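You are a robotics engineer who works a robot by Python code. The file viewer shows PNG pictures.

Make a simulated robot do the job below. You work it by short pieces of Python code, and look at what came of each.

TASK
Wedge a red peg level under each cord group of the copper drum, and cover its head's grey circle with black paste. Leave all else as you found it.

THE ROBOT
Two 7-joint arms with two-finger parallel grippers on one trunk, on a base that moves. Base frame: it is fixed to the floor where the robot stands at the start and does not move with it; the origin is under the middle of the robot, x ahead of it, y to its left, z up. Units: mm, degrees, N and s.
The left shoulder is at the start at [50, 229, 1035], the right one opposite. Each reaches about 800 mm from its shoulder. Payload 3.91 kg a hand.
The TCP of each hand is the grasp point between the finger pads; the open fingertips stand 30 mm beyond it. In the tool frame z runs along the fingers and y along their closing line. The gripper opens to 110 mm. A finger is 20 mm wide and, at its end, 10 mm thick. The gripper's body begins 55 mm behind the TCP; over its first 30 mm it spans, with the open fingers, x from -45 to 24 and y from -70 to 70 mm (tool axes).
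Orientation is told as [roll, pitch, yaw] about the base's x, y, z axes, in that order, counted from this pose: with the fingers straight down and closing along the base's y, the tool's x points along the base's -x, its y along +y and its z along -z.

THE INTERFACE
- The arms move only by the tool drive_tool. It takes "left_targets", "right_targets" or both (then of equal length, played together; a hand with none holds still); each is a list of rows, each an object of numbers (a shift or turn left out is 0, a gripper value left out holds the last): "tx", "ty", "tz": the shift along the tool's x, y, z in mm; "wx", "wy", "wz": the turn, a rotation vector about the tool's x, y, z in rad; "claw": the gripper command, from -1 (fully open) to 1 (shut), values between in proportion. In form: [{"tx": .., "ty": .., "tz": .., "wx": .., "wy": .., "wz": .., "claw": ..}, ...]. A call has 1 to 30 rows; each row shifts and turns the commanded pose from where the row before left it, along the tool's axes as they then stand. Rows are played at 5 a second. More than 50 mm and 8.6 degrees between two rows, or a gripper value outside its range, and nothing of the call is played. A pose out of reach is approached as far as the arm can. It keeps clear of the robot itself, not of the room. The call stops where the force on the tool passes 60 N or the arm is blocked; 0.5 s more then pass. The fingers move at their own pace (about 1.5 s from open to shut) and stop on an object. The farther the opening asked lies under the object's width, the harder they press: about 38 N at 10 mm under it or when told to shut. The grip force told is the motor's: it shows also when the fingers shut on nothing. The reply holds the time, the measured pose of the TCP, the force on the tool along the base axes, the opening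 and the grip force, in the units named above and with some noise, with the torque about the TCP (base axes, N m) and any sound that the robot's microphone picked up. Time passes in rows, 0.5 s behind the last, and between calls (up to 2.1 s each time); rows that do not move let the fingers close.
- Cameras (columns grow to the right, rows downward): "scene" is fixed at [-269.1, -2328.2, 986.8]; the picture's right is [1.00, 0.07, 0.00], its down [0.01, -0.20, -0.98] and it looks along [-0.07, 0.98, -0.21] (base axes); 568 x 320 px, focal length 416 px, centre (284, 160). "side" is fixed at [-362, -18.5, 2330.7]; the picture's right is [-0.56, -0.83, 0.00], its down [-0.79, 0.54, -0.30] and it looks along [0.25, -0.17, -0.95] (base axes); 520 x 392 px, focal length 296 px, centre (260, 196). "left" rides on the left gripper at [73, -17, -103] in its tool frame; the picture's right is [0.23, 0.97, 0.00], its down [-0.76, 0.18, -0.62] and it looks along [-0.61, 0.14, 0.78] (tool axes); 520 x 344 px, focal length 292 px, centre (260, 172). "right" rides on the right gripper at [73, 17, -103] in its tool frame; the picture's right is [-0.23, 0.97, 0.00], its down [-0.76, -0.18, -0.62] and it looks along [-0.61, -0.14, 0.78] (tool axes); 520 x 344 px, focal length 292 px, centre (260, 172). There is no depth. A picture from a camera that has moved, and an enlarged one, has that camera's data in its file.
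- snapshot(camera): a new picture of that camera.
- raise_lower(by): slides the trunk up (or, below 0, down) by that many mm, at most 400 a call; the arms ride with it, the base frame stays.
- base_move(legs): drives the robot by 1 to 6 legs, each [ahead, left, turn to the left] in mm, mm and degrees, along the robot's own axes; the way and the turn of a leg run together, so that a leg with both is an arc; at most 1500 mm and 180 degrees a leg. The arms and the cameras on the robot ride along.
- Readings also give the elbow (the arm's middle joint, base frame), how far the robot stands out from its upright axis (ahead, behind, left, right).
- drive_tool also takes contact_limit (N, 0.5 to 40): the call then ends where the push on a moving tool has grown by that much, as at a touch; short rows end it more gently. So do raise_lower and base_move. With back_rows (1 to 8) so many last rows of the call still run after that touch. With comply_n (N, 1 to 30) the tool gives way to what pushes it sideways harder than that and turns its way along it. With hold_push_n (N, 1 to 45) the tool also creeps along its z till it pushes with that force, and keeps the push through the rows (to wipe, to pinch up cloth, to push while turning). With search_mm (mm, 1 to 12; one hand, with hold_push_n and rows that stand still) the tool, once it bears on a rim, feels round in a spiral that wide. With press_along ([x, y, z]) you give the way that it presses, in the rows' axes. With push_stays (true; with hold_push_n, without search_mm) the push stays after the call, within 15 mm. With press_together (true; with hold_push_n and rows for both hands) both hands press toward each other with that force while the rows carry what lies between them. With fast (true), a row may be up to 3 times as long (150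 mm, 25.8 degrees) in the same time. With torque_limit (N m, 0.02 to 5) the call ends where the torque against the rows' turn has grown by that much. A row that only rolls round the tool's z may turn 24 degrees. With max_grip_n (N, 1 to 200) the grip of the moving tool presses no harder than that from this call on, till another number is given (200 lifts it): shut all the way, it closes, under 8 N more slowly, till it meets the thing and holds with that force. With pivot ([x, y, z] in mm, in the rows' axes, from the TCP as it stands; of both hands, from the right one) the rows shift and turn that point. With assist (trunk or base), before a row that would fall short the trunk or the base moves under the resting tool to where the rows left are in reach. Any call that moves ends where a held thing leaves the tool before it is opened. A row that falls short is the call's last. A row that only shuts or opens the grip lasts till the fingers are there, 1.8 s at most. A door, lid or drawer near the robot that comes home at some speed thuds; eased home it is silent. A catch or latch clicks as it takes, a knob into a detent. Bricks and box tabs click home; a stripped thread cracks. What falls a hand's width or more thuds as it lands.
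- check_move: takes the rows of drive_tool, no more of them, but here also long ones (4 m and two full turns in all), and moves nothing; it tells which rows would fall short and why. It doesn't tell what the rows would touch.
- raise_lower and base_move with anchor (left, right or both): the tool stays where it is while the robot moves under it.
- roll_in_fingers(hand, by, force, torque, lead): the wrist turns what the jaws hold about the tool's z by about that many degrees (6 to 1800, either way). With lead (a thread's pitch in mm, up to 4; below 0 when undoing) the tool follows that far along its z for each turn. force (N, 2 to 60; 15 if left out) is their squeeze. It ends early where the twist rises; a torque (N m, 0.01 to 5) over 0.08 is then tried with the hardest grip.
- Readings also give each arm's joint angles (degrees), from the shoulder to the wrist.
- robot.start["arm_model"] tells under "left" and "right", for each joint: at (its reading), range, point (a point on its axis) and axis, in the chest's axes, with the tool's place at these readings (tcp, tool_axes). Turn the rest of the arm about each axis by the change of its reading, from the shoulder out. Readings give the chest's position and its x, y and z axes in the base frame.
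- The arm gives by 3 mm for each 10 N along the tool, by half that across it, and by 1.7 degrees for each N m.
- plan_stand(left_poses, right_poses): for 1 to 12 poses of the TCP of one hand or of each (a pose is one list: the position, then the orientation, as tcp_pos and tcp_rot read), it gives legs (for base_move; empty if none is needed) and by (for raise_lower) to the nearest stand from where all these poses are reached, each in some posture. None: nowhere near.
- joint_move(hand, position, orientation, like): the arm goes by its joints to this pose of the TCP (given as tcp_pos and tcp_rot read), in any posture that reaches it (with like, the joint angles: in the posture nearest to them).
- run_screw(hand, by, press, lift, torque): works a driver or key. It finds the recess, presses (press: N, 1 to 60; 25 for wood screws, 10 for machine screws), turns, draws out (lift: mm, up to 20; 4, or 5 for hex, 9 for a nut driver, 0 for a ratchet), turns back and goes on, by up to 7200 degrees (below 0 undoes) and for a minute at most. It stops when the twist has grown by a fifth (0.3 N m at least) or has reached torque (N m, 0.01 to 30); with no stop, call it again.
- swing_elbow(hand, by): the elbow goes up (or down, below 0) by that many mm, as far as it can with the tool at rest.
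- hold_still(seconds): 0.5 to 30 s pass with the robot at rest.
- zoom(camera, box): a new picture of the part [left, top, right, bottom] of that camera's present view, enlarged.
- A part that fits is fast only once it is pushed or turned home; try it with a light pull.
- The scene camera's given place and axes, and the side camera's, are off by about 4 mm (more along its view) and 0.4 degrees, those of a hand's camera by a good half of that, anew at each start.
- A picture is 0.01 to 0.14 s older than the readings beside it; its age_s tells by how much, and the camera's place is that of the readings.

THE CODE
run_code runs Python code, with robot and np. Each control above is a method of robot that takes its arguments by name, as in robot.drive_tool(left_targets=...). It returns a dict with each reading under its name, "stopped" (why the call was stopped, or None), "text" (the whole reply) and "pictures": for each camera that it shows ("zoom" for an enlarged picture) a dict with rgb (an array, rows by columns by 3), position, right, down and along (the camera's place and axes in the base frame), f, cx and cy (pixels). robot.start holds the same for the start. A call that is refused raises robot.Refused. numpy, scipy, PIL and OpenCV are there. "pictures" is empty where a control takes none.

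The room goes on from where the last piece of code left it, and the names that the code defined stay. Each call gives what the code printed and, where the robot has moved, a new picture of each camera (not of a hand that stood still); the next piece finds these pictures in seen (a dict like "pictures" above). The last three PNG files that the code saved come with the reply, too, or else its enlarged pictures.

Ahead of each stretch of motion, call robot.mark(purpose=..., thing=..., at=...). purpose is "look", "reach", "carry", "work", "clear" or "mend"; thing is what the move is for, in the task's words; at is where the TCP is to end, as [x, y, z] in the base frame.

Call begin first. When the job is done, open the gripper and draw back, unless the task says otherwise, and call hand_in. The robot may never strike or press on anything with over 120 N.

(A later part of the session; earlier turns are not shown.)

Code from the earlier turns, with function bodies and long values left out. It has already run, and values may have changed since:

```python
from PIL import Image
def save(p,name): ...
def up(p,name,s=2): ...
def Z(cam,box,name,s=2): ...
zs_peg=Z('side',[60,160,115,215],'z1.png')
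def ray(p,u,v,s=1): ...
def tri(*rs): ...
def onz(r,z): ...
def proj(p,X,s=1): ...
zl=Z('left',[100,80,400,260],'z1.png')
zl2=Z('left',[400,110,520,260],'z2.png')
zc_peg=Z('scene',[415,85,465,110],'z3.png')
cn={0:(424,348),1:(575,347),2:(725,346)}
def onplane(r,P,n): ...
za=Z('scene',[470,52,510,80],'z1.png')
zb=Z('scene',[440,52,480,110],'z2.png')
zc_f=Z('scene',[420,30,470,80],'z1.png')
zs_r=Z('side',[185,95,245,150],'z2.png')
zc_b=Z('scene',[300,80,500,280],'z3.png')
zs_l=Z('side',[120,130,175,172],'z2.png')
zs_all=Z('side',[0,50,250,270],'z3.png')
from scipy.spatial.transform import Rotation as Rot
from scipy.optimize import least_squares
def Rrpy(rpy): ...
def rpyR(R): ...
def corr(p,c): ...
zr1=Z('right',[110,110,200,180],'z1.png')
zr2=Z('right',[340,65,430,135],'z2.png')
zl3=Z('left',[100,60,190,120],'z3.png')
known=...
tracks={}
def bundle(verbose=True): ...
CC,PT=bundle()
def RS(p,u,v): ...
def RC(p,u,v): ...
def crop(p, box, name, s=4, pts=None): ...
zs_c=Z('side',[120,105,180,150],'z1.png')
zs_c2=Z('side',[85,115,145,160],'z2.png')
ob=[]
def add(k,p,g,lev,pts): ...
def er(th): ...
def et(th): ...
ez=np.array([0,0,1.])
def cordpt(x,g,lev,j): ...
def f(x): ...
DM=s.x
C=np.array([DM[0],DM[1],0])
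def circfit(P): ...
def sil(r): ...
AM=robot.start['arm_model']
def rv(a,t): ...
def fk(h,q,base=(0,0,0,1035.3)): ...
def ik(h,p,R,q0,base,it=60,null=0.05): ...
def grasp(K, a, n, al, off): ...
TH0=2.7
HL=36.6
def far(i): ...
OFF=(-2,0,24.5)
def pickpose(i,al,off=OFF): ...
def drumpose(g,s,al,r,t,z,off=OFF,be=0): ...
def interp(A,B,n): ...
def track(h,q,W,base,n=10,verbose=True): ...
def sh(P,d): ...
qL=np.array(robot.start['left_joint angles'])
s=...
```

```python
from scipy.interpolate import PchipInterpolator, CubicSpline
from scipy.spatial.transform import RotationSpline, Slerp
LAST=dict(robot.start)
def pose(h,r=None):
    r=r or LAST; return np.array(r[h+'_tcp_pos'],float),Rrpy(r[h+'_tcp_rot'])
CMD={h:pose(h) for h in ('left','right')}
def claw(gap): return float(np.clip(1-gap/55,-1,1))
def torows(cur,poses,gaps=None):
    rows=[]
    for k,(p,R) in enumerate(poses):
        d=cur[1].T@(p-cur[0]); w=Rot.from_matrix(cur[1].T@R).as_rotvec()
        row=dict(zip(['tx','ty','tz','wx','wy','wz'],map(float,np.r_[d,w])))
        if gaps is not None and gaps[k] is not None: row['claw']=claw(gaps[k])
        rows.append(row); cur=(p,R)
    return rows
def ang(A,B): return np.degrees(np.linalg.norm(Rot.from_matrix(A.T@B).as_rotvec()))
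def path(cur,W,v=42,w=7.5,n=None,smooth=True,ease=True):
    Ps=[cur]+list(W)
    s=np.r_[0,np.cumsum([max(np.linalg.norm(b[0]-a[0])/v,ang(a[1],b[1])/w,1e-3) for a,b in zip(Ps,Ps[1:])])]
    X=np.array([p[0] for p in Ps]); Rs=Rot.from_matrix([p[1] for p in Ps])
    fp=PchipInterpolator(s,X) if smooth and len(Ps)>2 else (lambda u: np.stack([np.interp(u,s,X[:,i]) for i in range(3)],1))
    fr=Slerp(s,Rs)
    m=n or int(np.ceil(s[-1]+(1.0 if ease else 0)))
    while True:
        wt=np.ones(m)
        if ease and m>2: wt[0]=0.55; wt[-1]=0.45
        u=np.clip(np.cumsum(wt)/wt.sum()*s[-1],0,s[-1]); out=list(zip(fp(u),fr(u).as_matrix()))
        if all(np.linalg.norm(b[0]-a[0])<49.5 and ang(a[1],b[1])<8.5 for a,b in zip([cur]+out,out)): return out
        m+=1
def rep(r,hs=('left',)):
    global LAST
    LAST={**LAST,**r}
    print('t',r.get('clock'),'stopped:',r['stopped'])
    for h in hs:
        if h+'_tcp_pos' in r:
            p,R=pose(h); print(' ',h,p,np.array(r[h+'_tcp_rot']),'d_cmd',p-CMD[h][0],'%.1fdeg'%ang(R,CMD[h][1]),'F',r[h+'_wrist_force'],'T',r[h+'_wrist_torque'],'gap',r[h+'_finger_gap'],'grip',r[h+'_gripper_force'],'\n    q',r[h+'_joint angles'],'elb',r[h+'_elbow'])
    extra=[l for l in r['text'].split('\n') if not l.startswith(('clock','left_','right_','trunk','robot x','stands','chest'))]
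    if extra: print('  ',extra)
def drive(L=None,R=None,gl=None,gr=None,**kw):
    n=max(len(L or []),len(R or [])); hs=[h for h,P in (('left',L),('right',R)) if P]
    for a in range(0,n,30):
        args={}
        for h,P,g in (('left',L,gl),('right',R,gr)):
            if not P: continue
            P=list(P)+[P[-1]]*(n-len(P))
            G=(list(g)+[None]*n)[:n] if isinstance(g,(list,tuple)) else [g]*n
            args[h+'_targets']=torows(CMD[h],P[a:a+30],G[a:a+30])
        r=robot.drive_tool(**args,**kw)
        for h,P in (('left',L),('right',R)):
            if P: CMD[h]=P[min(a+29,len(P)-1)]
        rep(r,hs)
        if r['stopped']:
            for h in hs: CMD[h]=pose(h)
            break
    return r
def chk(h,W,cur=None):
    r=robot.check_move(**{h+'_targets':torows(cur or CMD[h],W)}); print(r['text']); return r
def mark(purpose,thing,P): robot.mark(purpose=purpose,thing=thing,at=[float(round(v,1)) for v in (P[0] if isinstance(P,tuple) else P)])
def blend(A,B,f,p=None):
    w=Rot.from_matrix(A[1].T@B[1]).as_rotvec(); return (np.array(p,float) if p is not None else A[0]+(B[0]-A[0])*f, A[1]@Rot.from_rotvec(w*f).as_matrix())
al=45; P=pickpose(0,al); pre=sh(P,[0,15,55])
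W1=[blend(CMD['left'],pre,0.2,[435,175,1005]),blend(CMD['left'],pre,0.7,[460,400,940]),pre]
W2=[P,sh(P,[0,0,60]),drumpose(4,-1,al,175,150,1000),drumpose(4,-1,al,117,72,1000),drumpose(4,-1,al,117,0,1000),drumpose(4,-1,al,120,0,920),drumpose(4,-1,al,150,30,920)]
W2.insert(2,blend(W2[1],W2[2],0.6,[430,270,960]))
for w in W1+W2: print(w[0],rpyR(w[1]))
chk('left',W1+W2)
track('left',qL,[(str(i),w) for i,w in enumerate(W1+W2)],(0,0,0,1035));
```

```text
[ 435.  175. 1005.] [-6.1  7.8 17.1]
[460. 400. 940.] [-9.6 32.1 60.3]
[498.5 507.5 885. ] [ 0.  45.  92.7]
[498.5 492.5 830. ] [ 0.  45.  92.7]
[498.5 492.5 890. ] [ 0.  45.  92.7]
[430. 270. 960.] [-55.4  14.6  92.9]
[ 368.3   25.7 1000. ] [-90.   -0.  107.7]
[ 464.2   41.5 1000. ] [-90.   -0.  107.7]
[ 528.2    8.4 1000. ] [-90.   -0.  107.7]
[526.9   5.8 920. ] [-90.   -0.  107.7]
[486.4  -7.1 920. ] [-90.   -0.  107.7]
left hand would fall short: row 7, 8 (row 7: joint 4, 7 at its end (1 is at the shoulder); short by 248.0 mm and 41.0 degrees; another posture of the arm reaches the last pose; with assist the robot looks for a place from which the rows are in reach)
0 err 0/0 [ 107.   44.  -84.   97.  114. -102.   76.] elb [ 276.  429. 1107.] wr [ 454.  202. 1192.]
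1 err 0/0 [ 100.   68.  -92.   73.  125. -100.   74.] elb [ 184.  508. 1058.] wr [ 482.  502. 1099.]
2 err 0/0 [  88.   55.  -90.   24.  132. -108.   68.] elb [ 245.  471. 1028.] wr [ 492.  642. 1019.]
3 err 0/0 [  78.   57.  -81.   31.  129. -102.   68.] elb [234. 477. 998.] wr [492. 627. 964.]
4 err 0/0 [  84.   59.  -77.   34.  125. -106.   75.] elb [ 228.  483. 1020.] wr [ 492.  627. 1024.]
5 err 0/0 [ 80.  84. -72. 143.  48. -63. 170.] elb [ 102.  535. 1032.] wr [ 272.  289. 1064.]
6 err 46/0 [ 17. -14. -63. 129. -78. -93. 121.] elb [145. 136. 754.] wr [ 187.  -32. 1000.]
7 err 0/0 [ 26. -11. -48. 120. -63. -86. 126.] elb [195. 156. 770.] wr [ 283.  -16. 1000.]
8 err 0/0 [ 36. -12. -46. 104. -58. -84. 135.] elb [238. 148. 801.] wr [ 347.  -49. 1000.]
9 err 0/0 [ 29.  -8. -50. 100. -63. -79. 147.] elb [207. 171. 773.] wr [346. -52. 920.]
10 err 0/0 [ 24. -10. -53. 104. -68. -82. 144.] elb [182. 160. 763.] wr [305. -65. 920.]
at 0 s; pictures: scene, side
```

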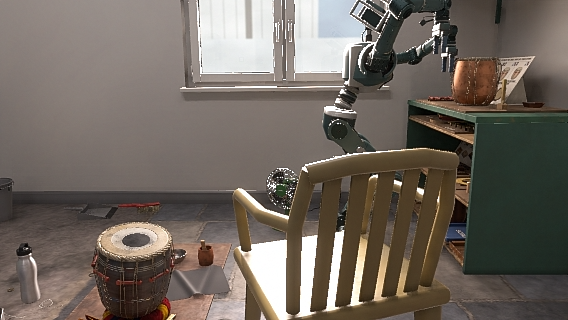

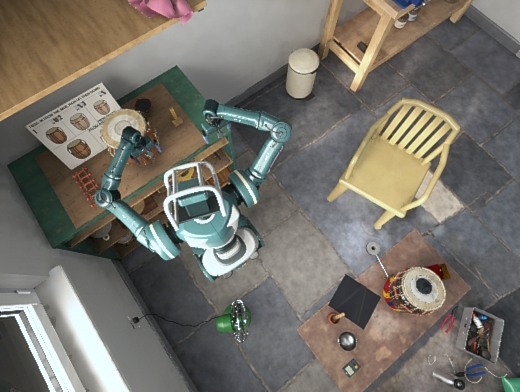

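```python
def Rz_x(az,el,roll):
    # tool z at azimuth az, el degrees below level; roll 0: camera side up, +90: camera side to the tool's right
    z=er(az)*np.cos(np.radians(el))-ez*np.sin(np.radians(el)); u=er(az)*np.sin(np.radians(el))+ez*np.cos(np.radians(el))
    x=rv(z,np.radians(roll))@u; return np.stack([x,np.cross(z,x),z],1)
def WP(wr,az,el,roll):
    R=Rz_x(az,el,roll); return (np.array(wr,float)+190*R[:,2],R)
def pegtip(P,al,off=OFF): return P[0]+P[1]@(np.array(off)+80*np.array([np.sin(np.radians(al)),0,np.cos(np.radians(al))]))
tail=[drumpose(4,-1,al,117,72,1000),drumpose(4,-1,al,117,0,1000),drumpose(4,-1,al,120,0,920),drumpose(4,-1,al,150,30,920)]
for mid in ([WP([400,420,1080],-55,48,30),WP([320,200,1090],-20,42,65),WP([275,30,1030],8,15,85)],
            [WP([400,420,1100],-55,60,30),WP([340,200,1130],-10,55,65),WP([285,30,1060],10,25,85)],
            [WP([400,420,1060],-60,40,20),WP([310,200,1070],-25,35,50),WP([275,30,1030],8,15,78)]):
    W2=[P,sh(P,[0,0,60])]+mid+tail
    for w in mid: print(w[0],rpyR(w[1]),pegtip(w,al))
    chk('left',W1+W2)
    track('left',qL,[(str(i),w) for i,w in enumerate(W1+W2)],(0,0,0,1035));
```

```text
[472.9 315.9 938.8] [-24.2  35.4  87.2] [501.8 227.  910.2]
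[452.7 151.7 962.9] [-45.2  18.3  87.3] [506.9  79.4 925.8]
[456.7  55.5 980.8] [-74.9   4.8  99.3] [543.1  12.8 964.4]
every row is in reach
0 err 0/0 [ 107.   44.  -84.   97.  114. -102.   76.] elb [ 276.  429. 1107.] wr [ 454.  202. 1192.]
1 err 0/0 [ 100.   68.  -92.   73.  125. -100.   74.] elb [ 184.  508. 1058.] wr [ 482.  502. 1099.]
2 err 0/0 [  88.   55.  -90.   24.  132. -108.   68.] elb [ 245.  471. 1028.] wr [ 492.  642. 1019.]
3 err 0/0 [  78.   57.  -81.   31.  129. -102.   68.] elb [234. 477. 998.] wr [492. 627. 964.]
4 err 0/0 [  84.   59.  -77.   34.  125. -106.   75.] elb [ 228.  483. 1020.] wr [ 492.  627. 1024.]
5 err 0/0 [ 82.  80. -72. 105. 113. -63. 117.] elb [ 125.  530. 1030.] wr [ 400.  420. 1080.]
6 err 0/0 [ 83.  57. -69. 134.  57. -76. 172.] elb [ 234.  479. 1019.] wr [ 320.  200. 1090.]
7 err 0/0 [  58.   14.  -64.  129.  -14. -115.  157.] elb [312. 287. 879.] wr [ 275.   30. 1030.]
8 err 0/0 [  39.   -1.  -57.  120.  -53. -100.  135.] elb [254. 208. 802.] wr [ 283.  -16. 1000.]
9 err 0/0 [ 39. -10. -49. 104. -55. -87. 137.] elb [251. 161. 808.] wr [ 347.  -49. 1000.]
10 err 0/0 [ 29.  -7. -51. 100. -62. -80. 147.] elb [211. 174. 775.] wr [346. -52. 920.]
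11 err 0/0 [ 24. -10. -54. 104. -68. -82. 144.] elb [184. 161. 763.] wr [305. -65. 920.]
[454.5 342.2 935.5] [-16.1  25.7  91.3] [478.9 259.8 888.9]
[447.3 181.1 974.4] [-32.4  14.  100.9] [503.1 121.  921.2]
[454.6  59.9 979.7] [-64.9   4.5 102.1] [538.4  19.5 949.8]
left hand would fall short: row 8, 9, 10 (row 8: joint 6, 7 at its end (1 is at the shoulder); short by 58.0 mm and 16.0 degrees; another posture of the arm reaches the last pose; with assist the robot looks for a place from which the rows are in reach)
0 err 0/0 [ 107.   44.  -84.   97.  114. -102.   76.] elb [ 276.  429. 1107.] wr [ 454.  202. 1192.]
1 err 0/0 [ 100.   68.  -92.   73.  125. -100.   74.] elb [ 184.  508. 1058.] wr [ 482.  502. 1099.]
2 err 0/0 [  88.   55.  -90.   24.  132. -108.   68.] elb [ 245.  471. 1028.] wr [ 492.  642. 1019.]
3 err 0/0 [  78.   57.  -81.   31.  129. -102.   68.] elb [234. 477. 998.] wr [492. 627. 964.]
4 err 0/0 [  84.   59.  -77.   34.  125. -106.   75.] elb [ 228.  483. 1020.] wr [ 492.  627. 1024.]
5 err 0/0 [ 87.  79. -75. 105. 107. -76. 121.] elb [ 128.  530. 1036.] wr [ 400.  420. 1100.]
6 err 3/3 [ 80.  52. -58. 127.  68. -96. 172.] elb [ 254.  462. 1011.] wr [ 340.  200. 1130.]
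7 err 34/0 [  40.   -4.  -44.  127.  -29. -115.  129.] elb [261. 194. 809.] wr [ 285.   30. 1060.]
8 err 0/0 [ 32.  -6. -52. 120. -59. -92. 130.] elb [222. 180. 781.] wr [ 283.  -16. 1000.]
9 err 0/0 [ 37. -11. -47. 104. -57. -85. 136.] elb [243. 153. 804.] wr [ 347.  -49. 1000.]
10 err 0/0 [ 29.  -8. -50. 100. -63. -80. 147.] elb [208. 172. 774.] wr [346. -52. 920.]
11 err 0/0 [ 24. -10. -54. 104. -68. -82. 144.] elb [183. 160. 763.] wr [305. -65. 920.]
[472.8 294.  937.9] [-22.2  46.   90.5] [504.1 202.3 925. ]
[451.1 134.2 961. ] [-47.6  31.8  90.7] [511.8  59.8 943.3]
[456.7  55.5 980.8] [-74.7  11.6 101.1] [544.6  14.  970.8]
every row is in reach
0 err 0/0 [ 107.   44.  -84.   97.  114. -102.   76.] elb [ 276.  429. 1107.] wr [ 454.  202. 1192.]
1 err 0/0 [ 100.   68.  -92.   73.  125. -100.   74.] elb [ 184.  508. 1058.] wr [ 482.  502. 1099.]
2 err 0/0 [  88.   55.  -90.   24.  132. -108.   68.] elb [ 245.  471. 1028.] wr [ 492.  642. 1019.]
3 err 0/0 [  78.   57.  -81.   31.  129. -102.   68.] elb [234. 477. 998.] wr [492. 627. 964.]
4 err 0/0 [  84.   59.  -77.   34.  125. -106.   75.] elb [ 228.  483. 1020.] wr [ 492.  627. 1024.]
5 err 0/0 [ 77.  80. -71. 106. 121. -56. 118.] elb [ 123.  531. 1025.] wr [ 400.  420. 1060.]
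6 err 0/0 [ 51.  45. -38. 136.  45. -84. 172.] elb [237. 441. 905.] wr [ 310.  200. 1070.]
7 err 0/0 [  45.    7.  -54.  129.  -26. -110.  149.] elb [278. 250. 825.] wr [ 275.   30. 1030.]
8 err 0/0 [ 35.  -4. -54. 120. -57. -95. 132.] elb [235. 191. 788.] wr [ 283.  -16. 1000.]
9 err 0/0 [ 38. -11. -48. 104. -56. -86. 136.] elb [246. 156. 805.] wr [ 347.  -49. 1000.]
10 err 0/0 [ 29.  -8. -50. 100. -63. -80. 147.] elb [209. 173. 774.] wr [346. -52. 920.]
11 err 0/0 [ 24. -10. -54. 104. -68. -82. 144.] elb [183. 160. 763.] wr [305. -65. 920.]
at 0 s; pictures: scene, side
```

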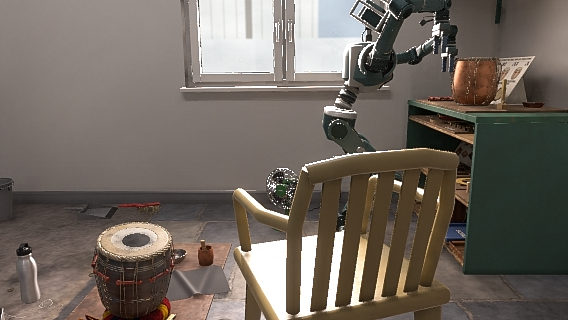

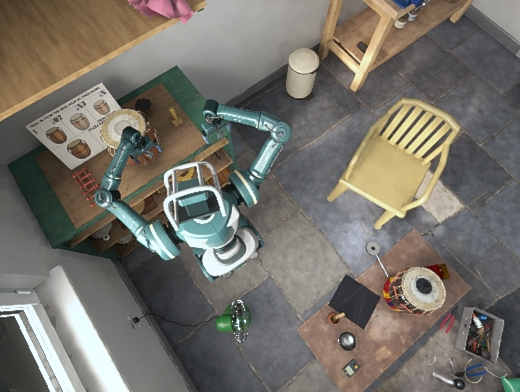

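```python
def rshell(z): return np.interp(z,[792,815,850,880,900,940,970,1000,1035,1053],[84,98,110,116,115.8,111.3,108,104,98.5,98])
def rcord(z): return np.interp(z,[792,815,850,895,983,1014,1045,1053],[86,100,112,119,132,131,114,110])
def boxpts(x0,x1,y0,y1,z0,z1,d=10):
    g=np.stack(np.meshgrid(*[np.linspace(a,b,max(2,int(abs(b-a)/d)+1)) for a,b in((x0,x1),(y0,y1),(z0,z1))],indexing='ij'),-1)
    m=np.ones(g.shape[:3],bool); m[1:-1,1:-1,1:-1]=False; return g[m]
BODY=np.r_[boxpts(-45,24,-56,56,-110,-55),boxpts(-38,38,-38,38,-230,-110,15)]
def handpts(h,gap):
    y=-17 if h=='left' else 17
    return np.r_[BODY,boxpts(58,98,y-18,y+18,-130,-92),boxpts(-12,12,-gap/2-15,gap/2+15,-70,-45)], np.r_[boxpts(-10,10,gap/2,gap/2+10,-50,30,5),boxpts(-10,10,-gap/2-10,-gap/2,-50,30,5)]
PLACED={}
def clear(X):
    D={}; V=X-C; z=X[:,2]; r=np.hypot(V[:,0],V[:,1]); top=np.maximum(z-1055,0)
    D['shell']=np.where(top>0,np.hypot(np.maximum(r-113,0),top),np.minimum(r-rshell(z),np.hypot(r-104,z-1045)-9)).min()
    m=1e9;mp=1e9
    for g in range(6):
        a=V@er(TH0+60*g); t=V@et(TH0+60*g)
        m=min(m,np.sqrt((a-rcord(z))**2+np.maximum(np.abs(t)-18,0)**2+top**2).min()-1.5)
        if g in PLACED: mp=min(mp,np.hypot(np.maximum(np.hypot(a-120,z-PLACED[g])-9.5,0),np.maximum(np.abs(t)-44,0)).min())
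    D['cord']=m; D['peg']=mp
    a=V@er(TH0); t=V@et(TH0)
    D['board']=np.hypot(np.maximum(-190-a,0),np.maximum(z-792,0)).min()
    D['rack']=np.sqrt(np.maximum(np.abs(a+15)-122,0)**2+np.maximum(np.abs(t-341)-45,0)**2+np.maximum(z-821,0)**2).min()
    D['sheet']=np.sqrt(np.maximum((148+0.558*(z-793)-a)*0.873,0)**2+np.maximum(np.abs(t-168)-211,0)**2+np.maximum(z-1058,0)**2).min()
    D['spat']=np.hypot(np.maximum(np.hypot(X[:,0]-684.5,X[:,1]+153)-14,0),np.maximum(z-943,0)).min()
    D['wall']=(670-t).min()
    return D
def survey(h,poses,q,base,gap=19,al=None,off=OFF,verbose=False):
    B,F=handpts(h,gap); out={}; Q=[];em=0
    for k,(p,R) in enumerate(poses):
        q,e,pts=ik(h,p,R,q,base); Q.append(q); em=max(em,e)
        sets={'body':(B@R.T+p,0),'fing':(F@R.T+p,0),'fore':(np.linspace(pts[3],pts[5],12),45),'upper':(np.linspace(pts[1],pts[3],10),50)}
        if al is not None: sets['peg']=((np.array(off)+np.linspace(0,73,15)[:,None]*np.array([np.sin(np.radians(al)),0,np.cos(np.radians(al))]))@R.T+p,9.5)
        for nm,(X,rad) in sets.items():
            for o,d in clear(X).items():
                if (nm,o) not in out or d-rad<out[(nm,o)][0]: out[(nm,o)]=(d-rad,k)
        if verbose: print(k,p,q.round(0),'%.0f'%e,pts[3].round(0))
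    print('n',len(poses),'ikerr %.0f'%em,'near:',[(a+'-'+b,round(float(d)),k) for (a,b),(d,k) in out.items() if d<40],'\n  qmin',np.min(Q,0).round(0),'qmax',np.max(Q,0).round(0))
    return q
B0=(0,0,0,1035)
p1=path(CMD['left'],W1); q1=survey('left',p1[:3],qL,B0,110); q1=survey('left',p1,qL,B0,60)
for mid in ([WP([400,430,1050],-65,38,15),WP([315,220,1040],-42,25,40),WP([290,70,1015],-12,10,72)],
            [WP([400,430,1030],-65,35,15),WP([320,220,990],-45,15,35),WP([290,70,990],-12,5,70)]):
    W2=[P,sh(P,[0,0,60])]+mid+tail
    for w in mid: print(w[0],rpyR(w[1]),pegtip(w,al))
    chk('left',W1+W2)
    survey('left',path(W2[1],mid+tail[:1]),q1,B0,19,45)
```

```text
n 3 ikerr 0 near: [('body-shell', 15, 0), ('body-cord', 17, 0)] 
  qmin [  97.   25.  -71.   88.   98. -112.   70.] qmax [  98.   41.  -70.   97.  108. -109.   78.]
n 15 ikerr 0 near: [('body-shell', 15, 0), ('body-cord', 17, 0), ('fing-cord', 33, 0), ('fing-rack', 37, 14)] 
  qmin [  86.   25.  -83.   24.   98. -112.   69.] qmax [  98.   68.  -70.   97.  127. -103.   79.]
[463.3 294.3 933. ] [-18.3  49.6  91.5] [491.2 201.  924.6]
[443.  104.8 959.7] [-54.   44.   74.7] [487.2  17.7 963.3]
[473.   31.1 982. ] [-79.5  17.7  81.2] [543.2 -36.9 984.5]
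every row is in reach
n 21 ikerr 0 near: [('fing-shell', 39, 14), ('fing-cord', 22, 11), ('peg-shell', 9, 20), ('peg-cord', -3, 18)] 
  qmin [  43.    1.  -80.   48.  -51. -103.   81.] qmax [ 84.  81. -42. 138. 133. -36. 172.]
[465.8 288.9 921. ] [-20.3  52.3  90. ] [493.8 195.4 917.7]
[449.8  90.2 940.8] [-65.   52.3  65.3] [491.2   4.5 963. ]
[475.1  30.6 973.4] [-84.7  19.9  79.8] [545.1 -36.6 985. ]
every row is in reach
n 22 ikerr 0 near: [('fing-shell', 37, 14), ('fing-cord', 24, 11), ('peg-shell', 9, 21), ('peg-cord', -3, 19)] 
  qmin [ 32.  -4. -82.  48. -57. -99.  81.] qmax [ 84.  81. -37. 136. 135. -25. 172.]
at 0 s; pictures: scene, side
```

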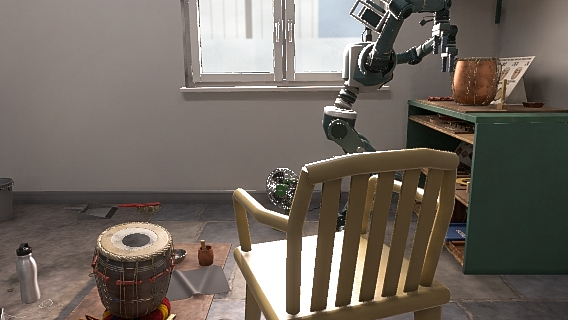

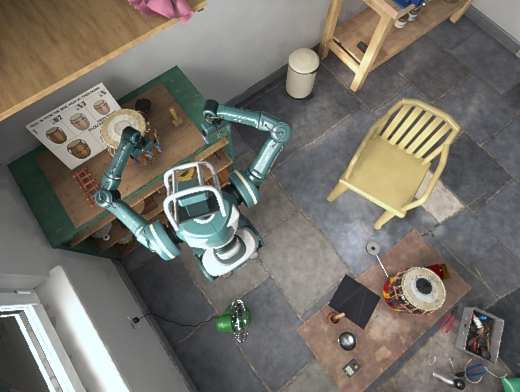

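```python
def TP(tip,az,el,roll,al=45,off=OFF):
    R=Rz_x(az,el,roll); return (np.array(tip,float)-pegtip((np.zeros(3),R),al,off),R)
tail=[drumpose(4,-1,al,118,78,1000),drumpose(4,-1,al,117,0,1000),drumpose(4,-1,al,120,0,920),drumpose(4,-1,al,150,30,920)]
for mid in ([TP([490,215,915],-65,35,15),TP([478,75,955],-38,18,40),TP([505,35,985],-10,6,72)],
            [TP([490,215,900],-65,35,15),TP([484,60,930],-42,15,40),TP([512,28,965],-10,4,72)]):
    W2=[P,sh(P,[0,0,60])]+mid+tail
    for w in mid: print(w[0],rpyR(w[1]),w[0]-190*w[1][:,2])
    chk('left',W1+W2)
    survey('left',path(W2[1],mid+tail[:1]),q1,B0,19,45,verbose=False)
```

```text
[462.  308.6 918.3] [-20.3  52.3  90. ] [ 396.2  449.6 1027.3]
[428.7 158.1 940.3] [-63.2  46.8  72.2] [286.3 269.3 999. ]
[432.9 100.4 976.7] [-83.7  17.9  81.9] [246.8 133.2 996.6]
left hand would fall short: row 8, 9 (row 8: joint 4, 7 at its end (1 is at the shoulder); short by 53.0 mm and 31.0 degrees; another posture of the arm reaches the last pose; with assist the robot looks for a place from which the rows are in reach)
n 20 ikerr 22 near: [('fing-cord', 27, 18), ('peg-shell', 12, 19), ('peg-cord', 16, 19)] 
  qmin [ 12. -12. -80.  49. -65. -99.  81.] qmax [ 83.  85. -10. 144. 135. -23. 172.]
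[462.  308.6 903.3] [-20.3  52.3  90. ] [ 396.2  449.6 1012.3]
[441.2 145.7 910.6] [-67.4  47.7  65.1] [304.9 268.5 959.8]
[440.2  93.4 953.8] [-85.8  18.   81.3] [253.6 126.3 967.1]
every row is in reach
n 20 ikerr 0 near: [('fing-cord', 27, 18), ('peg-shell', 12, 19), ('peg-cord', 16, 19)] 
  qmin [ 18.  -6. -83.  49. -60. -98.  81.] qmax [ 83.  84. -30. 143. 136. -16. 171.]
at 0 s; pictures: scene, side
```

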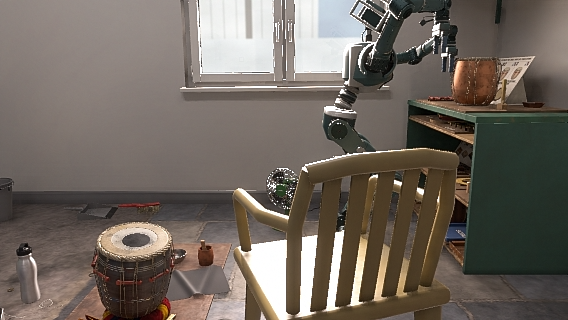

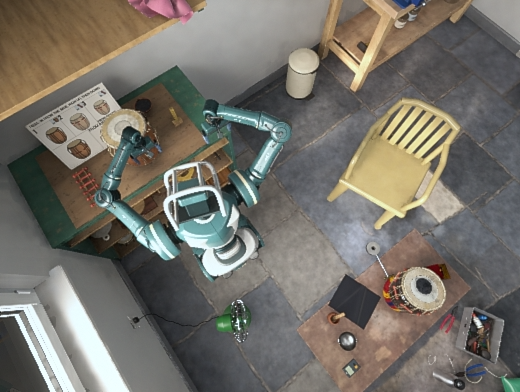

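```python
al=45; P=pickpose(0,al); pre=sh(P,[0,8,40])
W1=[blend(CMD['left'],pre,0.2,[435,175,1005]),blend(CMD['left'],pre,0.7,[460,400,935]),pre]
mark('reach','red peg',P)
r=drive(L=path(CMD['left'],W1),gl=33)
print(r['text'])
```

```text
t 3.4 stopped: None
  left [496.5 499.5 869.8] [ 0.2 45.  92.8] d_cmd [-2.  -1.  -0.2] 0.1deg F [1.3, 0.0, 0.2] T [0.01, 0.02, -0.03] gap 32.7 grip 0.0 
    q [82.6, 57.6, -80.2, 31.2, 126.9, -105.7, 71.5] elb [232.1, 481.2, 1012.0]
   ["left joints allow a turn about the tool's z of: [240.0, -100.0]"]
clock: 3.4
left_tcp_pos: [496.5, 499.5, 869.8]
left_tcp_rot: [0.2, 45.0, 92.8]
left_wrist_force: [1.3, 0.0, 0.2]
left_wrist_torque: [0.01, 0.02, -0.03]
left_finger_gap: 32.7
left_gripper_force: 0.0
left_joint angles: [82.6, 57.6, -80.2, 31.2, 126.9, -105.7, 71.5]
left_elbow: [232.1, 481.2, 1012.0]
right_tcp_pos: [330.8, -253.8, 1093.7]
right_tcp_rot: [0.0, 0.0, 0.0]
right_wrist_force: [0.1, 0.2, -0.1]
right_wrist_torque: [0.02, 0.03, 0.0]
right_finger_gap: 110.2
right_gripper_force: 0.0
right_joint angles: [-10.3, 132.7, 40.9, 111.7, -41.6, 93.8, -136.7]
right_elbow: [103.9, -446.3, 1247.8]
left joints allow a turn about the tool's z of: [240.0, -100.0]
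trunk travel left (down, up): [-255.0, 248.0]
robot x, y, heading: [-1.0, 3.5, -0.0]
stands out: [551.0, 295.0, 688.0, 522.0]
chest position: [-0.5, 0.2, 1035.8]
chest axes: [[1.0, 0.0, -0.0002], [0.0, 1.0, 0.0], [0.0002, 0.0, 1.0]]
at 3 s; pictures: scene, left, side
```

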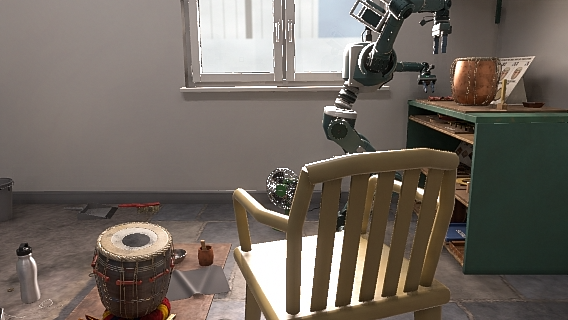

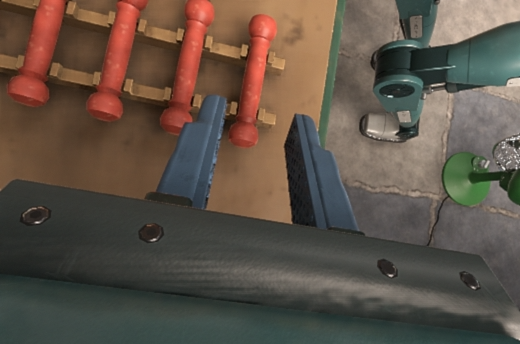

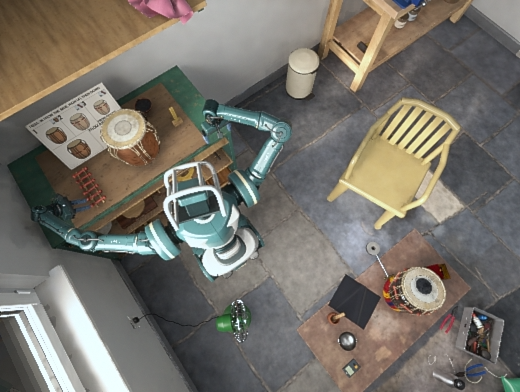

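```python
h1=Z('left',[150,0,350,160],'z1.png')
h1f=seen['left']; P_h1=pose('left')
c1=Z('scene',[405,70,455,105],'z2.png')
s1=Z('side',[55,165,115,220],'z3.png')
q=corr(h1,CC['left'])
for i in (0,1): print(proj(q,np.array([far(i),far(i)-et(TH0)*73.2]),2))
tips=np.array([[10,-16.35,30],[10,16.35,30],[-10,16.35,30],[-10,-16.35,30]])@P_h1[1].T+P_h1[0]
print(proj(q,tips,2)); print(proj(corr(c1,CC['scene']),tips,2)); print(proj(corr(s1,CC['side']),tips,2))
```

```text
[[479.5 585.3]
 [558.7 123. ]]
[[185.3 528.4]
 [281.5  53.2]]
[[397.  425.2]
 [683.  486.2]
 [636.6 629.7]
 [372.3 578.2]]
[[621.3 385.6]
 [528.6 385.8]
 [513.3 424. ]
 [605.4 423.8]]
[[550.3 500.5]
 [592.  568.9]
 [578.5 601.9]
 [537.2 533.9]]
at 3 s; pictures: z1.png, z2.png, z3.png
```

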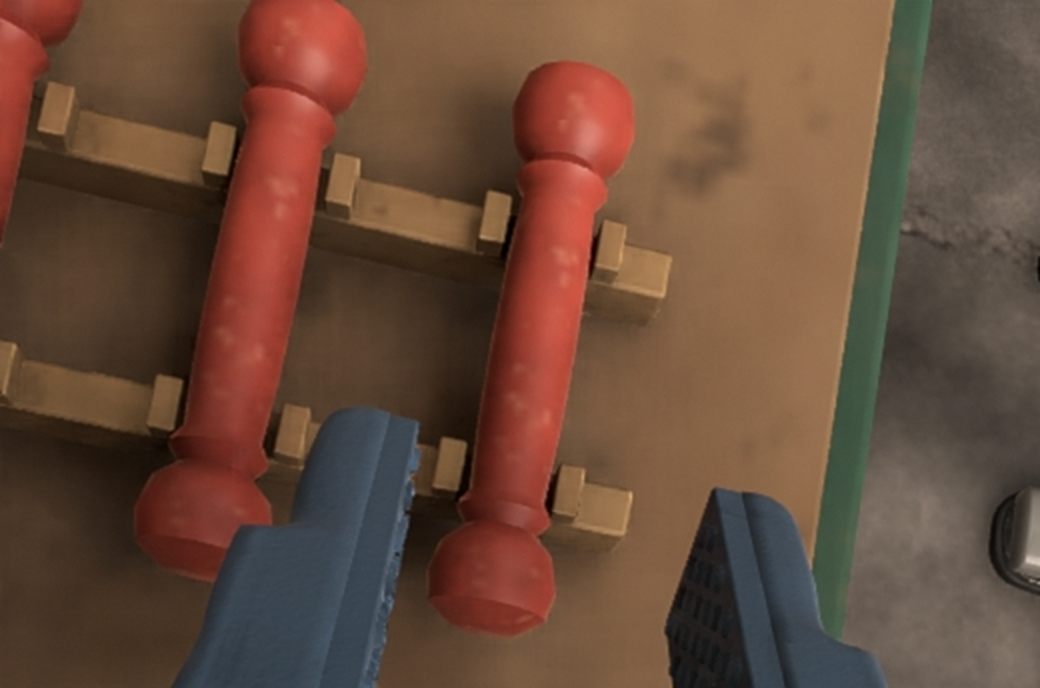

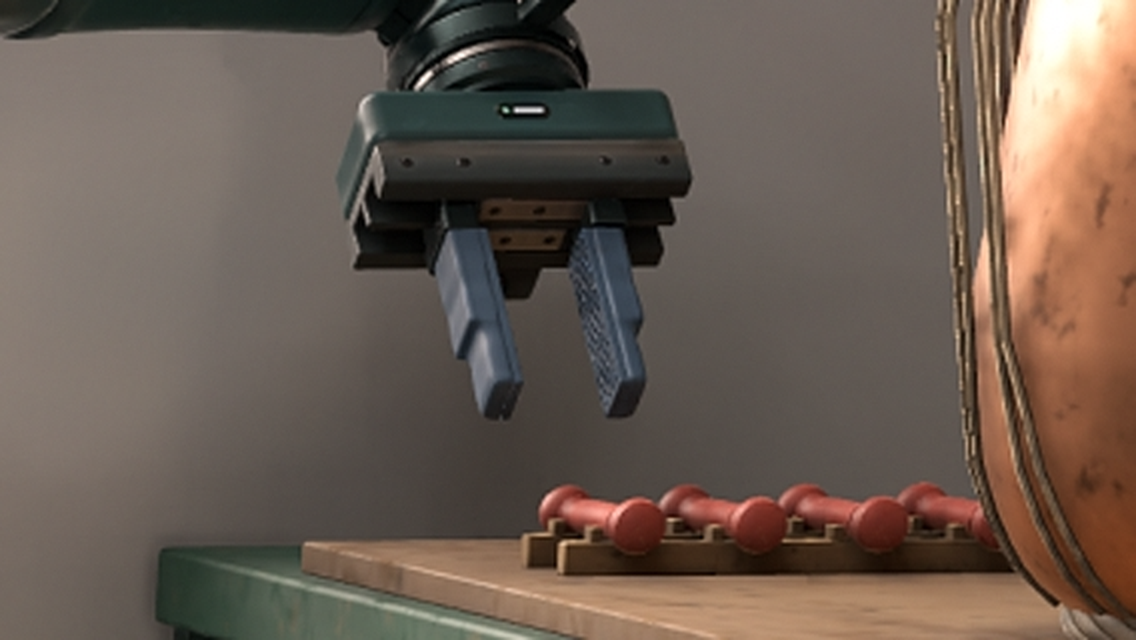

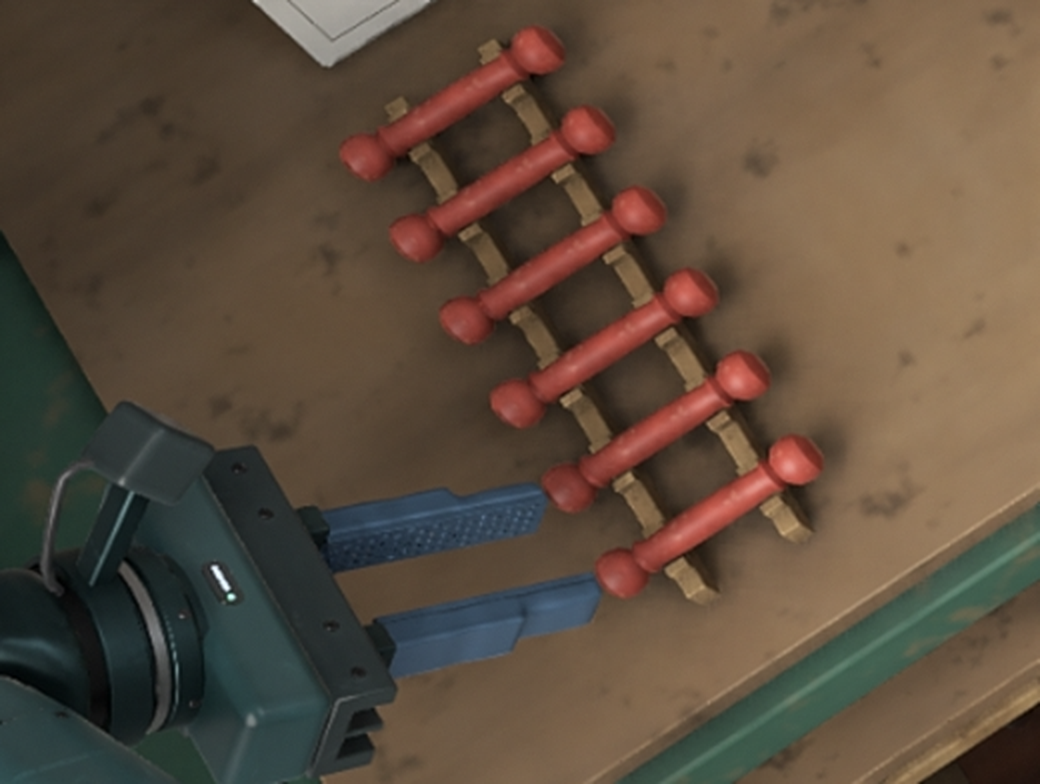

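```python
def camtool(p,P):
    return P[1].T@(np.array(p['position'])-P[0]), P[1].T@np.stack([p['right'],p['down'],p['along']],1)
P_0=pose('left',robot.start); P_0r=pose('right',robot.start)
with np.printoptions(precision=3):
    for p,Pp in ((robot.start['pictures']['left'],P_0),(zl,P_0),(h1f,P_h1),(h1,P_h1),(zr1,P_0r)): print(*camtool(p,Pp),p['f'],p['cx'],p['cy'])
    print(fk('left',LAST['left_joint angles'],(-0.5,0.2,0,1035.8))[0],P_h1[0],CMD['left'][0])
    for p,uv in ((zl,(150,30)),(zl3,(498,224)),(zl2,(340,89)),(h1,(419,421)),(h1,(715,488)),(zr1,(483,192)),(zr2,(380,175))):
        print((uv[0]/2-p['cx'])/p['f']*291.7+260,(uv[1]/2-p['cy'])/p['f']*291.7+172)
        Pp=P_h1 if p is h1 else P_0r if (p is zr1 or p is zr2) else P_0
        o,d=ray(p,*uv,2); o=Pp[1].T@(o-Pp[0]); d=Pp[1].T@d; print('   on z=30',o+d*(30-o[2])/d[2])
up(h1f,'z1.png'); up(robot.start['pictures']['left'],'z2.png')
```

```text
[  72.22   -18.3   -102.926] [[ 0.227 -0.763 -0.605]
 [ 0.974  0.177  0.142]
 [-0.001 -0.621  0.784]] 291.7 260.0 172.0
[  72.22   -18.3   -102.926] [[ 0.227 -0.763 -0.605]
 [ 0.974  0.177  0.142]
 [-0.001 -0.621  0.784]] 505.5 277.3 175.5
[  73.715  -15.451 -102.41 ] [[ 0.226 -0.761 -0.608]
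 [ 0.974  0.176  0.142]
 [-0.001 -0.625  0.781]] 291.7 260.0 172.0
[  73.715  -15.451 -102.41 ] [[ 0.226 -0.761 -0.608]
 [ 0.974  0.176  0.142]
 [-0.001 -0.625  0.781]] 627.1 281.5 369.8
[  73.2   17.4 -103.4] [[-0.228 -0.761 -0.607]
 [ 0.974 -0.179 -0.141]
 [-0.001 -0.623  0.782]] 1433.3 776.0 304.7
[495.872 498.612 871.136] [496.5 499.5 869.8] [498.451 500.492 870.038]
143.2622947576657 79.38308605341246
   on z=30 [ 10.801 -59.529  30.   ]
143.06530111835417 79.52337180790622
   on z=30 [ 10.712 -59.619  30.   ]
367.4087457018986 129.3940947824787
   on z=30 [ 9.846 53.859 30.   ]
226.50869079891564 97.90047839260086
   on z=30 [ 11.613 -17.466  30.   ]
295.3519374900335 113.48324031254984
   on z=30 [11.181 17.421 30.   ]
151.22050512802622 129.52613549152306
   on z=30 [ 10.483 -55.685  30.   ]
370.77395520826065 82.79877904137307
   on z=30 [10.036 56.231 30.   ]
at 3 s; pictures: z1.png, z2.png
```

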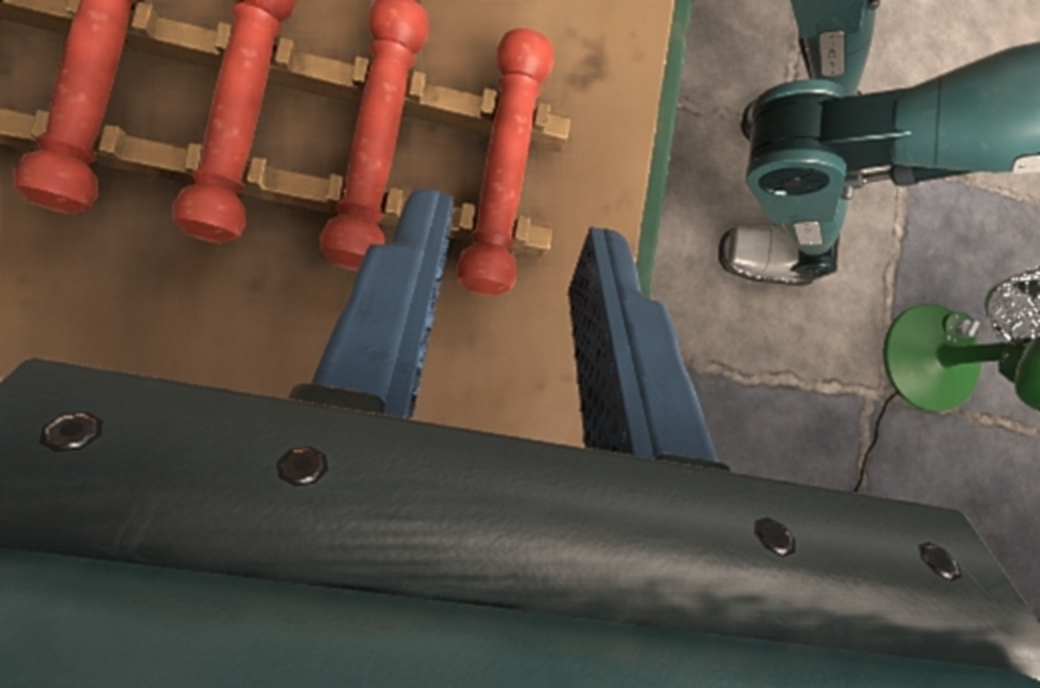

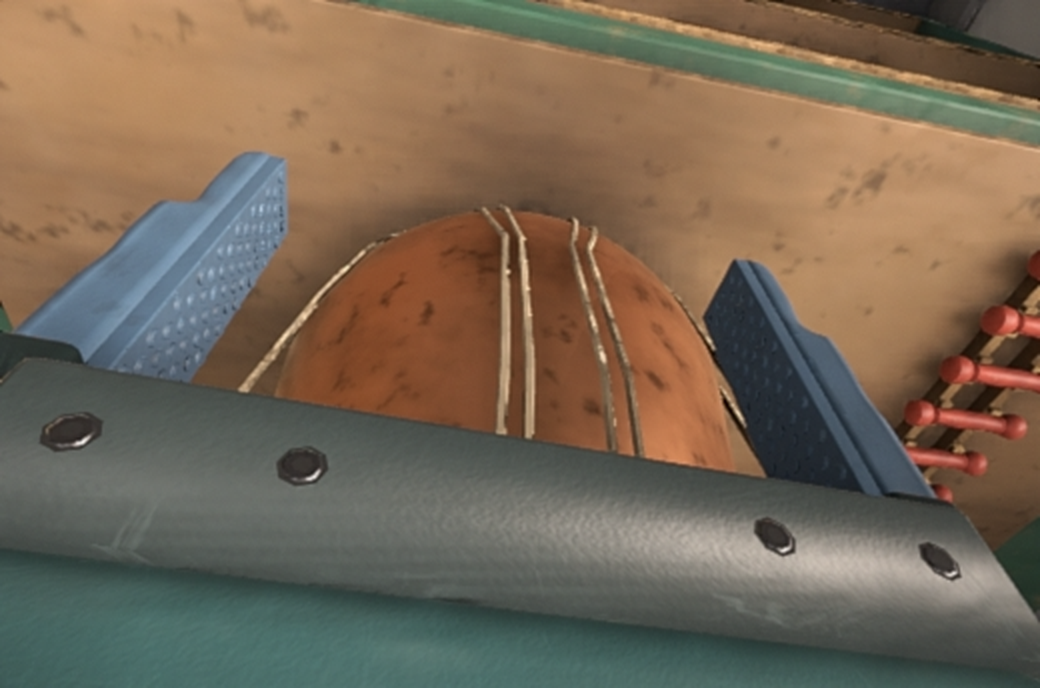

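```python
def orth(M):
    u,s,v=np.linalg.svd(M); return u@v
MOUNT={'left':(np.array([73.,-17,-103]),orth(np.array([[.227,-.762,-.607],[.974,.177,.142],[0,-.623,.782]]))),
       'right':(np.array([73.,17,-103]),orth(np.array([[-.227,-.762,-.607],[.974,-.177,-.142],[0,-.623,.782]])))}
def attach(p,P,h):
    q=dict(p); q['position']=P[0]+P[1]@MOUNT[h][0]; q['right'],q['down'],q['along']=(P[1]@MOUNT[h][1]).T; return q
def camtcp(p,h):
    R=orth(np.stack([p['right'],p['down'],p['along']],1))@MOUNT[h][1].T; return np.array(p['position'])-R@MOUNT[h][0],R
tr0={k:list(v) for k,v in tracks.items()}
def setup(H):
    global known,tracks
    if H==1: A,Ar,Bp=P_0,P_0r,P_h1
    else: A,Ar,Bp=camtcp(zl,'left'),camtcp(zr1,'right'),camtcp(h1,'left')
    T=lambda P,*x: P[0]+P[1]@np.array(x,float)
    a1,a2,b1,r1,r2=attach(zl,A,'left'),attach(zl2,A,'left'),attach(h1,Bp,'left'),attach(zr1,Ar,'right'),attach(zr2,Ar,'right'); bf=attach(h1f,Bp,'left')
    g=55.6;g2=17.0
    known=[('scene',zc_f,(642,543),T(A,0,-60,30)),('scene',zc_f,(554,542),T(A,0,60,30)),('scene',zc_f,(549,296),T(Ar,0,-60,30)),('scene',zc_f,(450,309),T(Ar,0,60,30)),
    ('side',zs_l,(764,417),T(A,10,-g,30)),('side',zs_l,(394,634),T(A,10,g,30)),('side',zs_r,(440,685),T(Ar,10,g,30)),('side',zs_r,(721,515),T(Ar,10,-g,30)),
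    ('left',a1,(150,30),T(A,10,-g,30)),('left',a1,(151,162),T(A,-10,-g,30)),('left',a2,(340,89),T(A,10,g,30)),('left',a2,(267,222),T(A,-10,g,30)),
    ('right',r1,(483,192),T(Ar,10,-g,30)),('right',r1,(636,478),T(Ar,-10,-g,30)),('right',r2,(380,175),T(Ar,10,g,30)),('right',r2,(378,534),T(Ar,-10,g,30)),
    ('left',b1,(419,421),T(Bp,10,-g2,30)),('left',b1,(715,488),T(Bp,10,g2,30)),('left',b1,(667,625),T(Bp,-10,g2,30)),
    ('scene',c1,(619,379),T(Bp,10,-g2,30)),('scene',c1,(523,380),T(Bp,10,g2,30)),('scene',c1,(604,417),T(Bp,-10,-g2,30)),
    ('side',s1,(551,497),T(Bp,10,-g2,30)),('side',s1,(594,570),T(Bp,10,g2,30)),('side',s1,(540,529),T(Bp,-10,-g2,30))]
    tracks={k:[(c,a1 if p is zl else a2 if p is zl2 else p,uv) for c,p,uv in v] for k,v in tr0.items()}
    tracks['far0'].append(('left',b1,(492,583))); tracks['far1'].append(('left',b1,(203,523)))
    tracks['near0']=[('left',b1,(573,119)),('side',s1,(796,459)),('scene',zc_peg,cn[0])]
    tracks['near1']+=[('left',b1,(303,50)),('side',s1,(744,375))]
    tracks['far2'].append(('left',bf,(209,215))); tracks['far3'].append(('left',bf,(57,183)))
for H in (1,2):
    print('=====',H); setup(H); cc,pt=bundle()
```

```text
===== 1
scene [2.3, -3.12, 3.46, -0.33, 0.25, 0.18]
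side [0.44, 4.04, -5.9, 0.23, 0.12, 0.38]
left [1.57, 0.41, 3.17, -0.07, -0.06, -0.16]
right [0.3, 0.19, 0.65, -0.02, 0.02, -0.04]
near1 [546. 405. 810.] [('scene', [0.1, -0.3]), ('left', [0.2, -0.6]), ('left', [-0.2, 0.3]), ('side', [0.2, -0.5])]
near2 [588.2 407.8 809.6] [('side', [0.2, -0.1]), ('scene', [0.4, 0.2]), ('left', [0.7, -0.1])]
near3 [630.8 410.2 808.6] [('side', [-0.1, -0.2]), ('left', [0.1, -0.3])]
far0 [500.4 477.1 809.8] [('side', [0.0, -0.2]), ('scene', [0.1, 0.0]), ('left', [0.2, 0.2])]
far1 [542.6 479.  810.2] [('side', [0.1, -0.2]), ('scene', [-0.1, -0.1]), ('left', [-0.0, 0.2])]
far2 [584.5 481.1 810.3] [('side', [0.1, -0.5]), ('scene', [-0.4, 0.1]), ('left', [-0.1, 0.1])]
far3 [625.9 483.1 811. ] [('side', [0.3, 0.2]), ('scene', [-1.2, -0.4]), ('left', [-0.7, 0.1]), ('left', [-0.6, 0.3])]
far4 [667.8 485.  811.2] [('side', [0.1, 0.1]), ('left', [-0.1, 0.1])]
far5 [710.  487.1 810.3] [('side', [0.1, 0.4]), ('left', [-0.2, 0.4])]
tooltop [ 684.2 -154.   943. ] [('side', [-0.1, -0.4]), ('scene', [-0.3, 0.2])]
head [ 637.8  105.5 1053.6] [('side', [0.0, 0.1]), ('scene', [0.1, -0.0])]
kink0 [513.8  81.4 895.7] [('side', [0.4, -0.1]), ('left', [0.3, 0.2])]
kink1 [522.9  90.6 878.3] [('side', [0.3, 0.0]), ('left', [0.2, 0.2])]
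kink2 [516.  110.8 888.5] [('side', [-0.6, -0.3]), ('left', [-0.2, -0.8])]
kink3 [513.7 117.7 892.4] [('side', [-0.4, -0.3]), ('left', [-0.1, -0.7])]
near0 [504.  403.3 809.8] [('left', [-0.0, 0.8]), ('side', [0.4, -0.4]), ('scene', [0.0, -0.4])]
[('scene', [-0.6, -0.6]), ('scene', [-0.6, -0.8]), ('scene', [0.1, 0.1]), ('scene', [0.9, -0.0]), ('side', [-0.9, 0.7]), ('side', [0.1, 0.1]), ('side', [0.7, -0.2]), ('side', [-0.0, 0.7]), ('left', [0.2, -0.0]), ('left', [0.4, -0.0]), ('left', [0.0, -0.7]), ('left', [-0.2, 0.3]), ('right', [-0.1, -0.2]), ('right', [0.2, 0.5]), ('right', [-0.1, -0.3]), ('right', [-0.1, 0.1]), ('left', [0.3, -0.2]), ('left', [-0.0, -0.6]), ('left', [-0.1, 0.1]), ('scene', [0.5, 0.8]), ('scene', [0.4, 0.4]), ('scene', [0.2, 0.9]), ('side', [-0.3, 0.8]), ('side', [-0.2, 0.1]), ('side', [-1.1, 1.4])]
===== 2
scene [2.27, -3.03, -0.58, -0.27, 0.17, 0.36]
side [-0.02, 2.02, -4.82, 0.2, 0.16, 0.27]
left [1.24, 0.53, 2.84, -0.02, 0.08, -0.28]
right [0.3, 0.19, 0.65, -0.02, 0.02, -0.04]
near1 [544.6 404.1 809.7] [('scene', [0.2, -0.3]), ('left', [0.3, -0.7]), ('left', [-0.4, 0.3]), ('side', [0.3, -0.4])]
near2 [587.  407.1 809.2] [('side', [0.3, -0.1]), ('scene', [0.6, 0.2]), ('left', [0.8, -0.1])]
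near3 [629.7 409.7 807.9] [('side', [-0.1, -0.3]), ('left', [0.1, -0.3])]
far0 [498.9 476.2 809.8] [('side', [-0.0, -0.0]), ('scene', [0.1, 0.0]), ('left', [0.1, 0.0])]
far1 [541.2 478.1 810. ] [('side', [0.1, -0.1]), ('scene', [-0.1, -0.0]), ('left', [-0.1, 0.1])]
far2 [583.1 480.3 809.9] [('side', [0.0, -0.4]), ('scene', [-0.5, 0.1]), ('left', [-0.2, 0.1])]
far3 [624.6 482.4 810.5] [('side', [0.3, 0.2]), ('scene', [-1.2, -0.4]), ('left', [-0.7, 0.1]), ('left', [-0.6, 0.3])]
far4 [666.5 484.4 810.6] [('side', [0.1, 0.1]), ('left', [-0.1, 0.1])]
far5 [708.6 486.6 809.6] [('side', [0.1, 0.4]), ('left', [-0.2, 0.4])]
tooltop [ 684.5 -154.   942. ] [('side', [-0.0, -0.3]), ('scene', [-0.2, 0.1])]
head [ 637.8  105.2 1052.9] [('side', [-0.0, -0.1]), ('scene', [-0.1, 0.1])]
kink0 [517.7  81.1 888. ] [('side', [0.7, -0.1]), ('left', [0.6, 0.3])]
kink1 [526.8  90.5 870.6] [('side', [0.5, 0.0]), ('left', [0.3, 0.4])]
kink2 [518.6 110.8 883.2] [('side', [-0.6, -0.3]), ('left', [-0.2, -0.8])]
kink3 [515.9 117.6 887.9] [('side', [-0.5, -0.3]), ('left', [-0.1, -0.7])]
near0 [502.5 402.3 809.8] [('left', [-0.1, 0.7]), ('side', [0.5, -0.3]), ('scene', [-0.0, -0.5])]
[('scene', [0.4, -0.5]), ('scene', [0.6, -0.6]), ('scene', [-0.7, 0.1]), ('scene', [0.4, -0.1]), ('side', [-0.5, -0.2]), ('side', [0.3, -0.9]), ('side', [0.2, 0.5]), ('side', [-0.2, 1.7]), ('left', [0.4, -0.1]), ('left', [0.5, -0.1]), ('left', [-0.1, -0.5]), ('left', [-0.4, 0.4]), ('right', [-0.1, -0.2]), ('right', [0.2, 0.5]), ('right', [-0.1, -0.3]), ('right', [-0.1, 0.1]), ('left', [0.4, -0.1]), ('left', [-0.0, -0.4]), ('left', [-0.1, 0.1]), ('scene', [0.2, 0.7]), ('scene', [0.1, 0.4]), ('scene', [-0.1, 0.8]), ('side', [-0.4, 1.1]), ('side', [-0.3, 0.5]), ('side', [-1.3, 1.6])]
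at 3 s; pictures: none, as the robot has not moved
```

```python
setup(1); CC,PT=bundle(False)
def far(i): return np.array([500.4+41.9*i,477.1+2.0*i,810.0+0.15*i])
OFF=(-2,0,24)
def sync(h): CMD[h]=pose(h)
def HZ(h,box,name,s=2):
    p=Z(h,box,name,s); return corr(attach(p,pose(h),h),CC[h])
def FZ(c,box,name,s=2): return corr(Z(c,box,name,s),CC[c])
sync('left'); P=pickpose(0,45,OFF)
mark('reach','red peg',P)
r=drive(L=path(CMD['left'],[P],v=15))
if np.linalg.norm(pose('left')[0]-P[0])<2:
    r=drive(L=[CMD['left']],gl=0)
h=HZ('left',[170,0,370,170],'z1.png'); c=FZ('scene',[405,70,455,105],'z2.png'); s_=FZ('side',[55,165,115,220],'z3.png')
```

```text
t 4.6 stopped: None
  left [501.1 492.4 829.4] [ 0.2 45.  92.8] d_cmd [ 1.4 -0.2  1. ] 0.1deg F [0.0, -1.0, -0.6] T [0.02, -0.02, 0.05] gap 32.7 grip 0.1 
    q [77.3, 55.1, -79.0, 28.1, 127.2, -102.8, 67.8] elb [240.1, 471.6, 994.3]
   ["left joints allow a turn about the tool's z of: [240.0, -100.0]"]
t 5.4 stopped: None
  left [501.1 492.4 829.5] [ 0.2 45.  92.8] d_cmd [ 1.4 -0.2  1.1] 0.1deg F [-0.1, 1.0, -0.3] T [-0.05, 0.01, -0.03] gap 17.4 grip 38.4 
    q [77.4, 55.1, -79.0, 28.1, 127.2, -102.8, 67.8] elb [240.1, 471.6, 994.3]
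   ["left joints allow a turn about the tool's z of: [240.0, -100.0]"]
at 5 s; pictures: scene, left, side, z1.png, z2.png, z3.png
```

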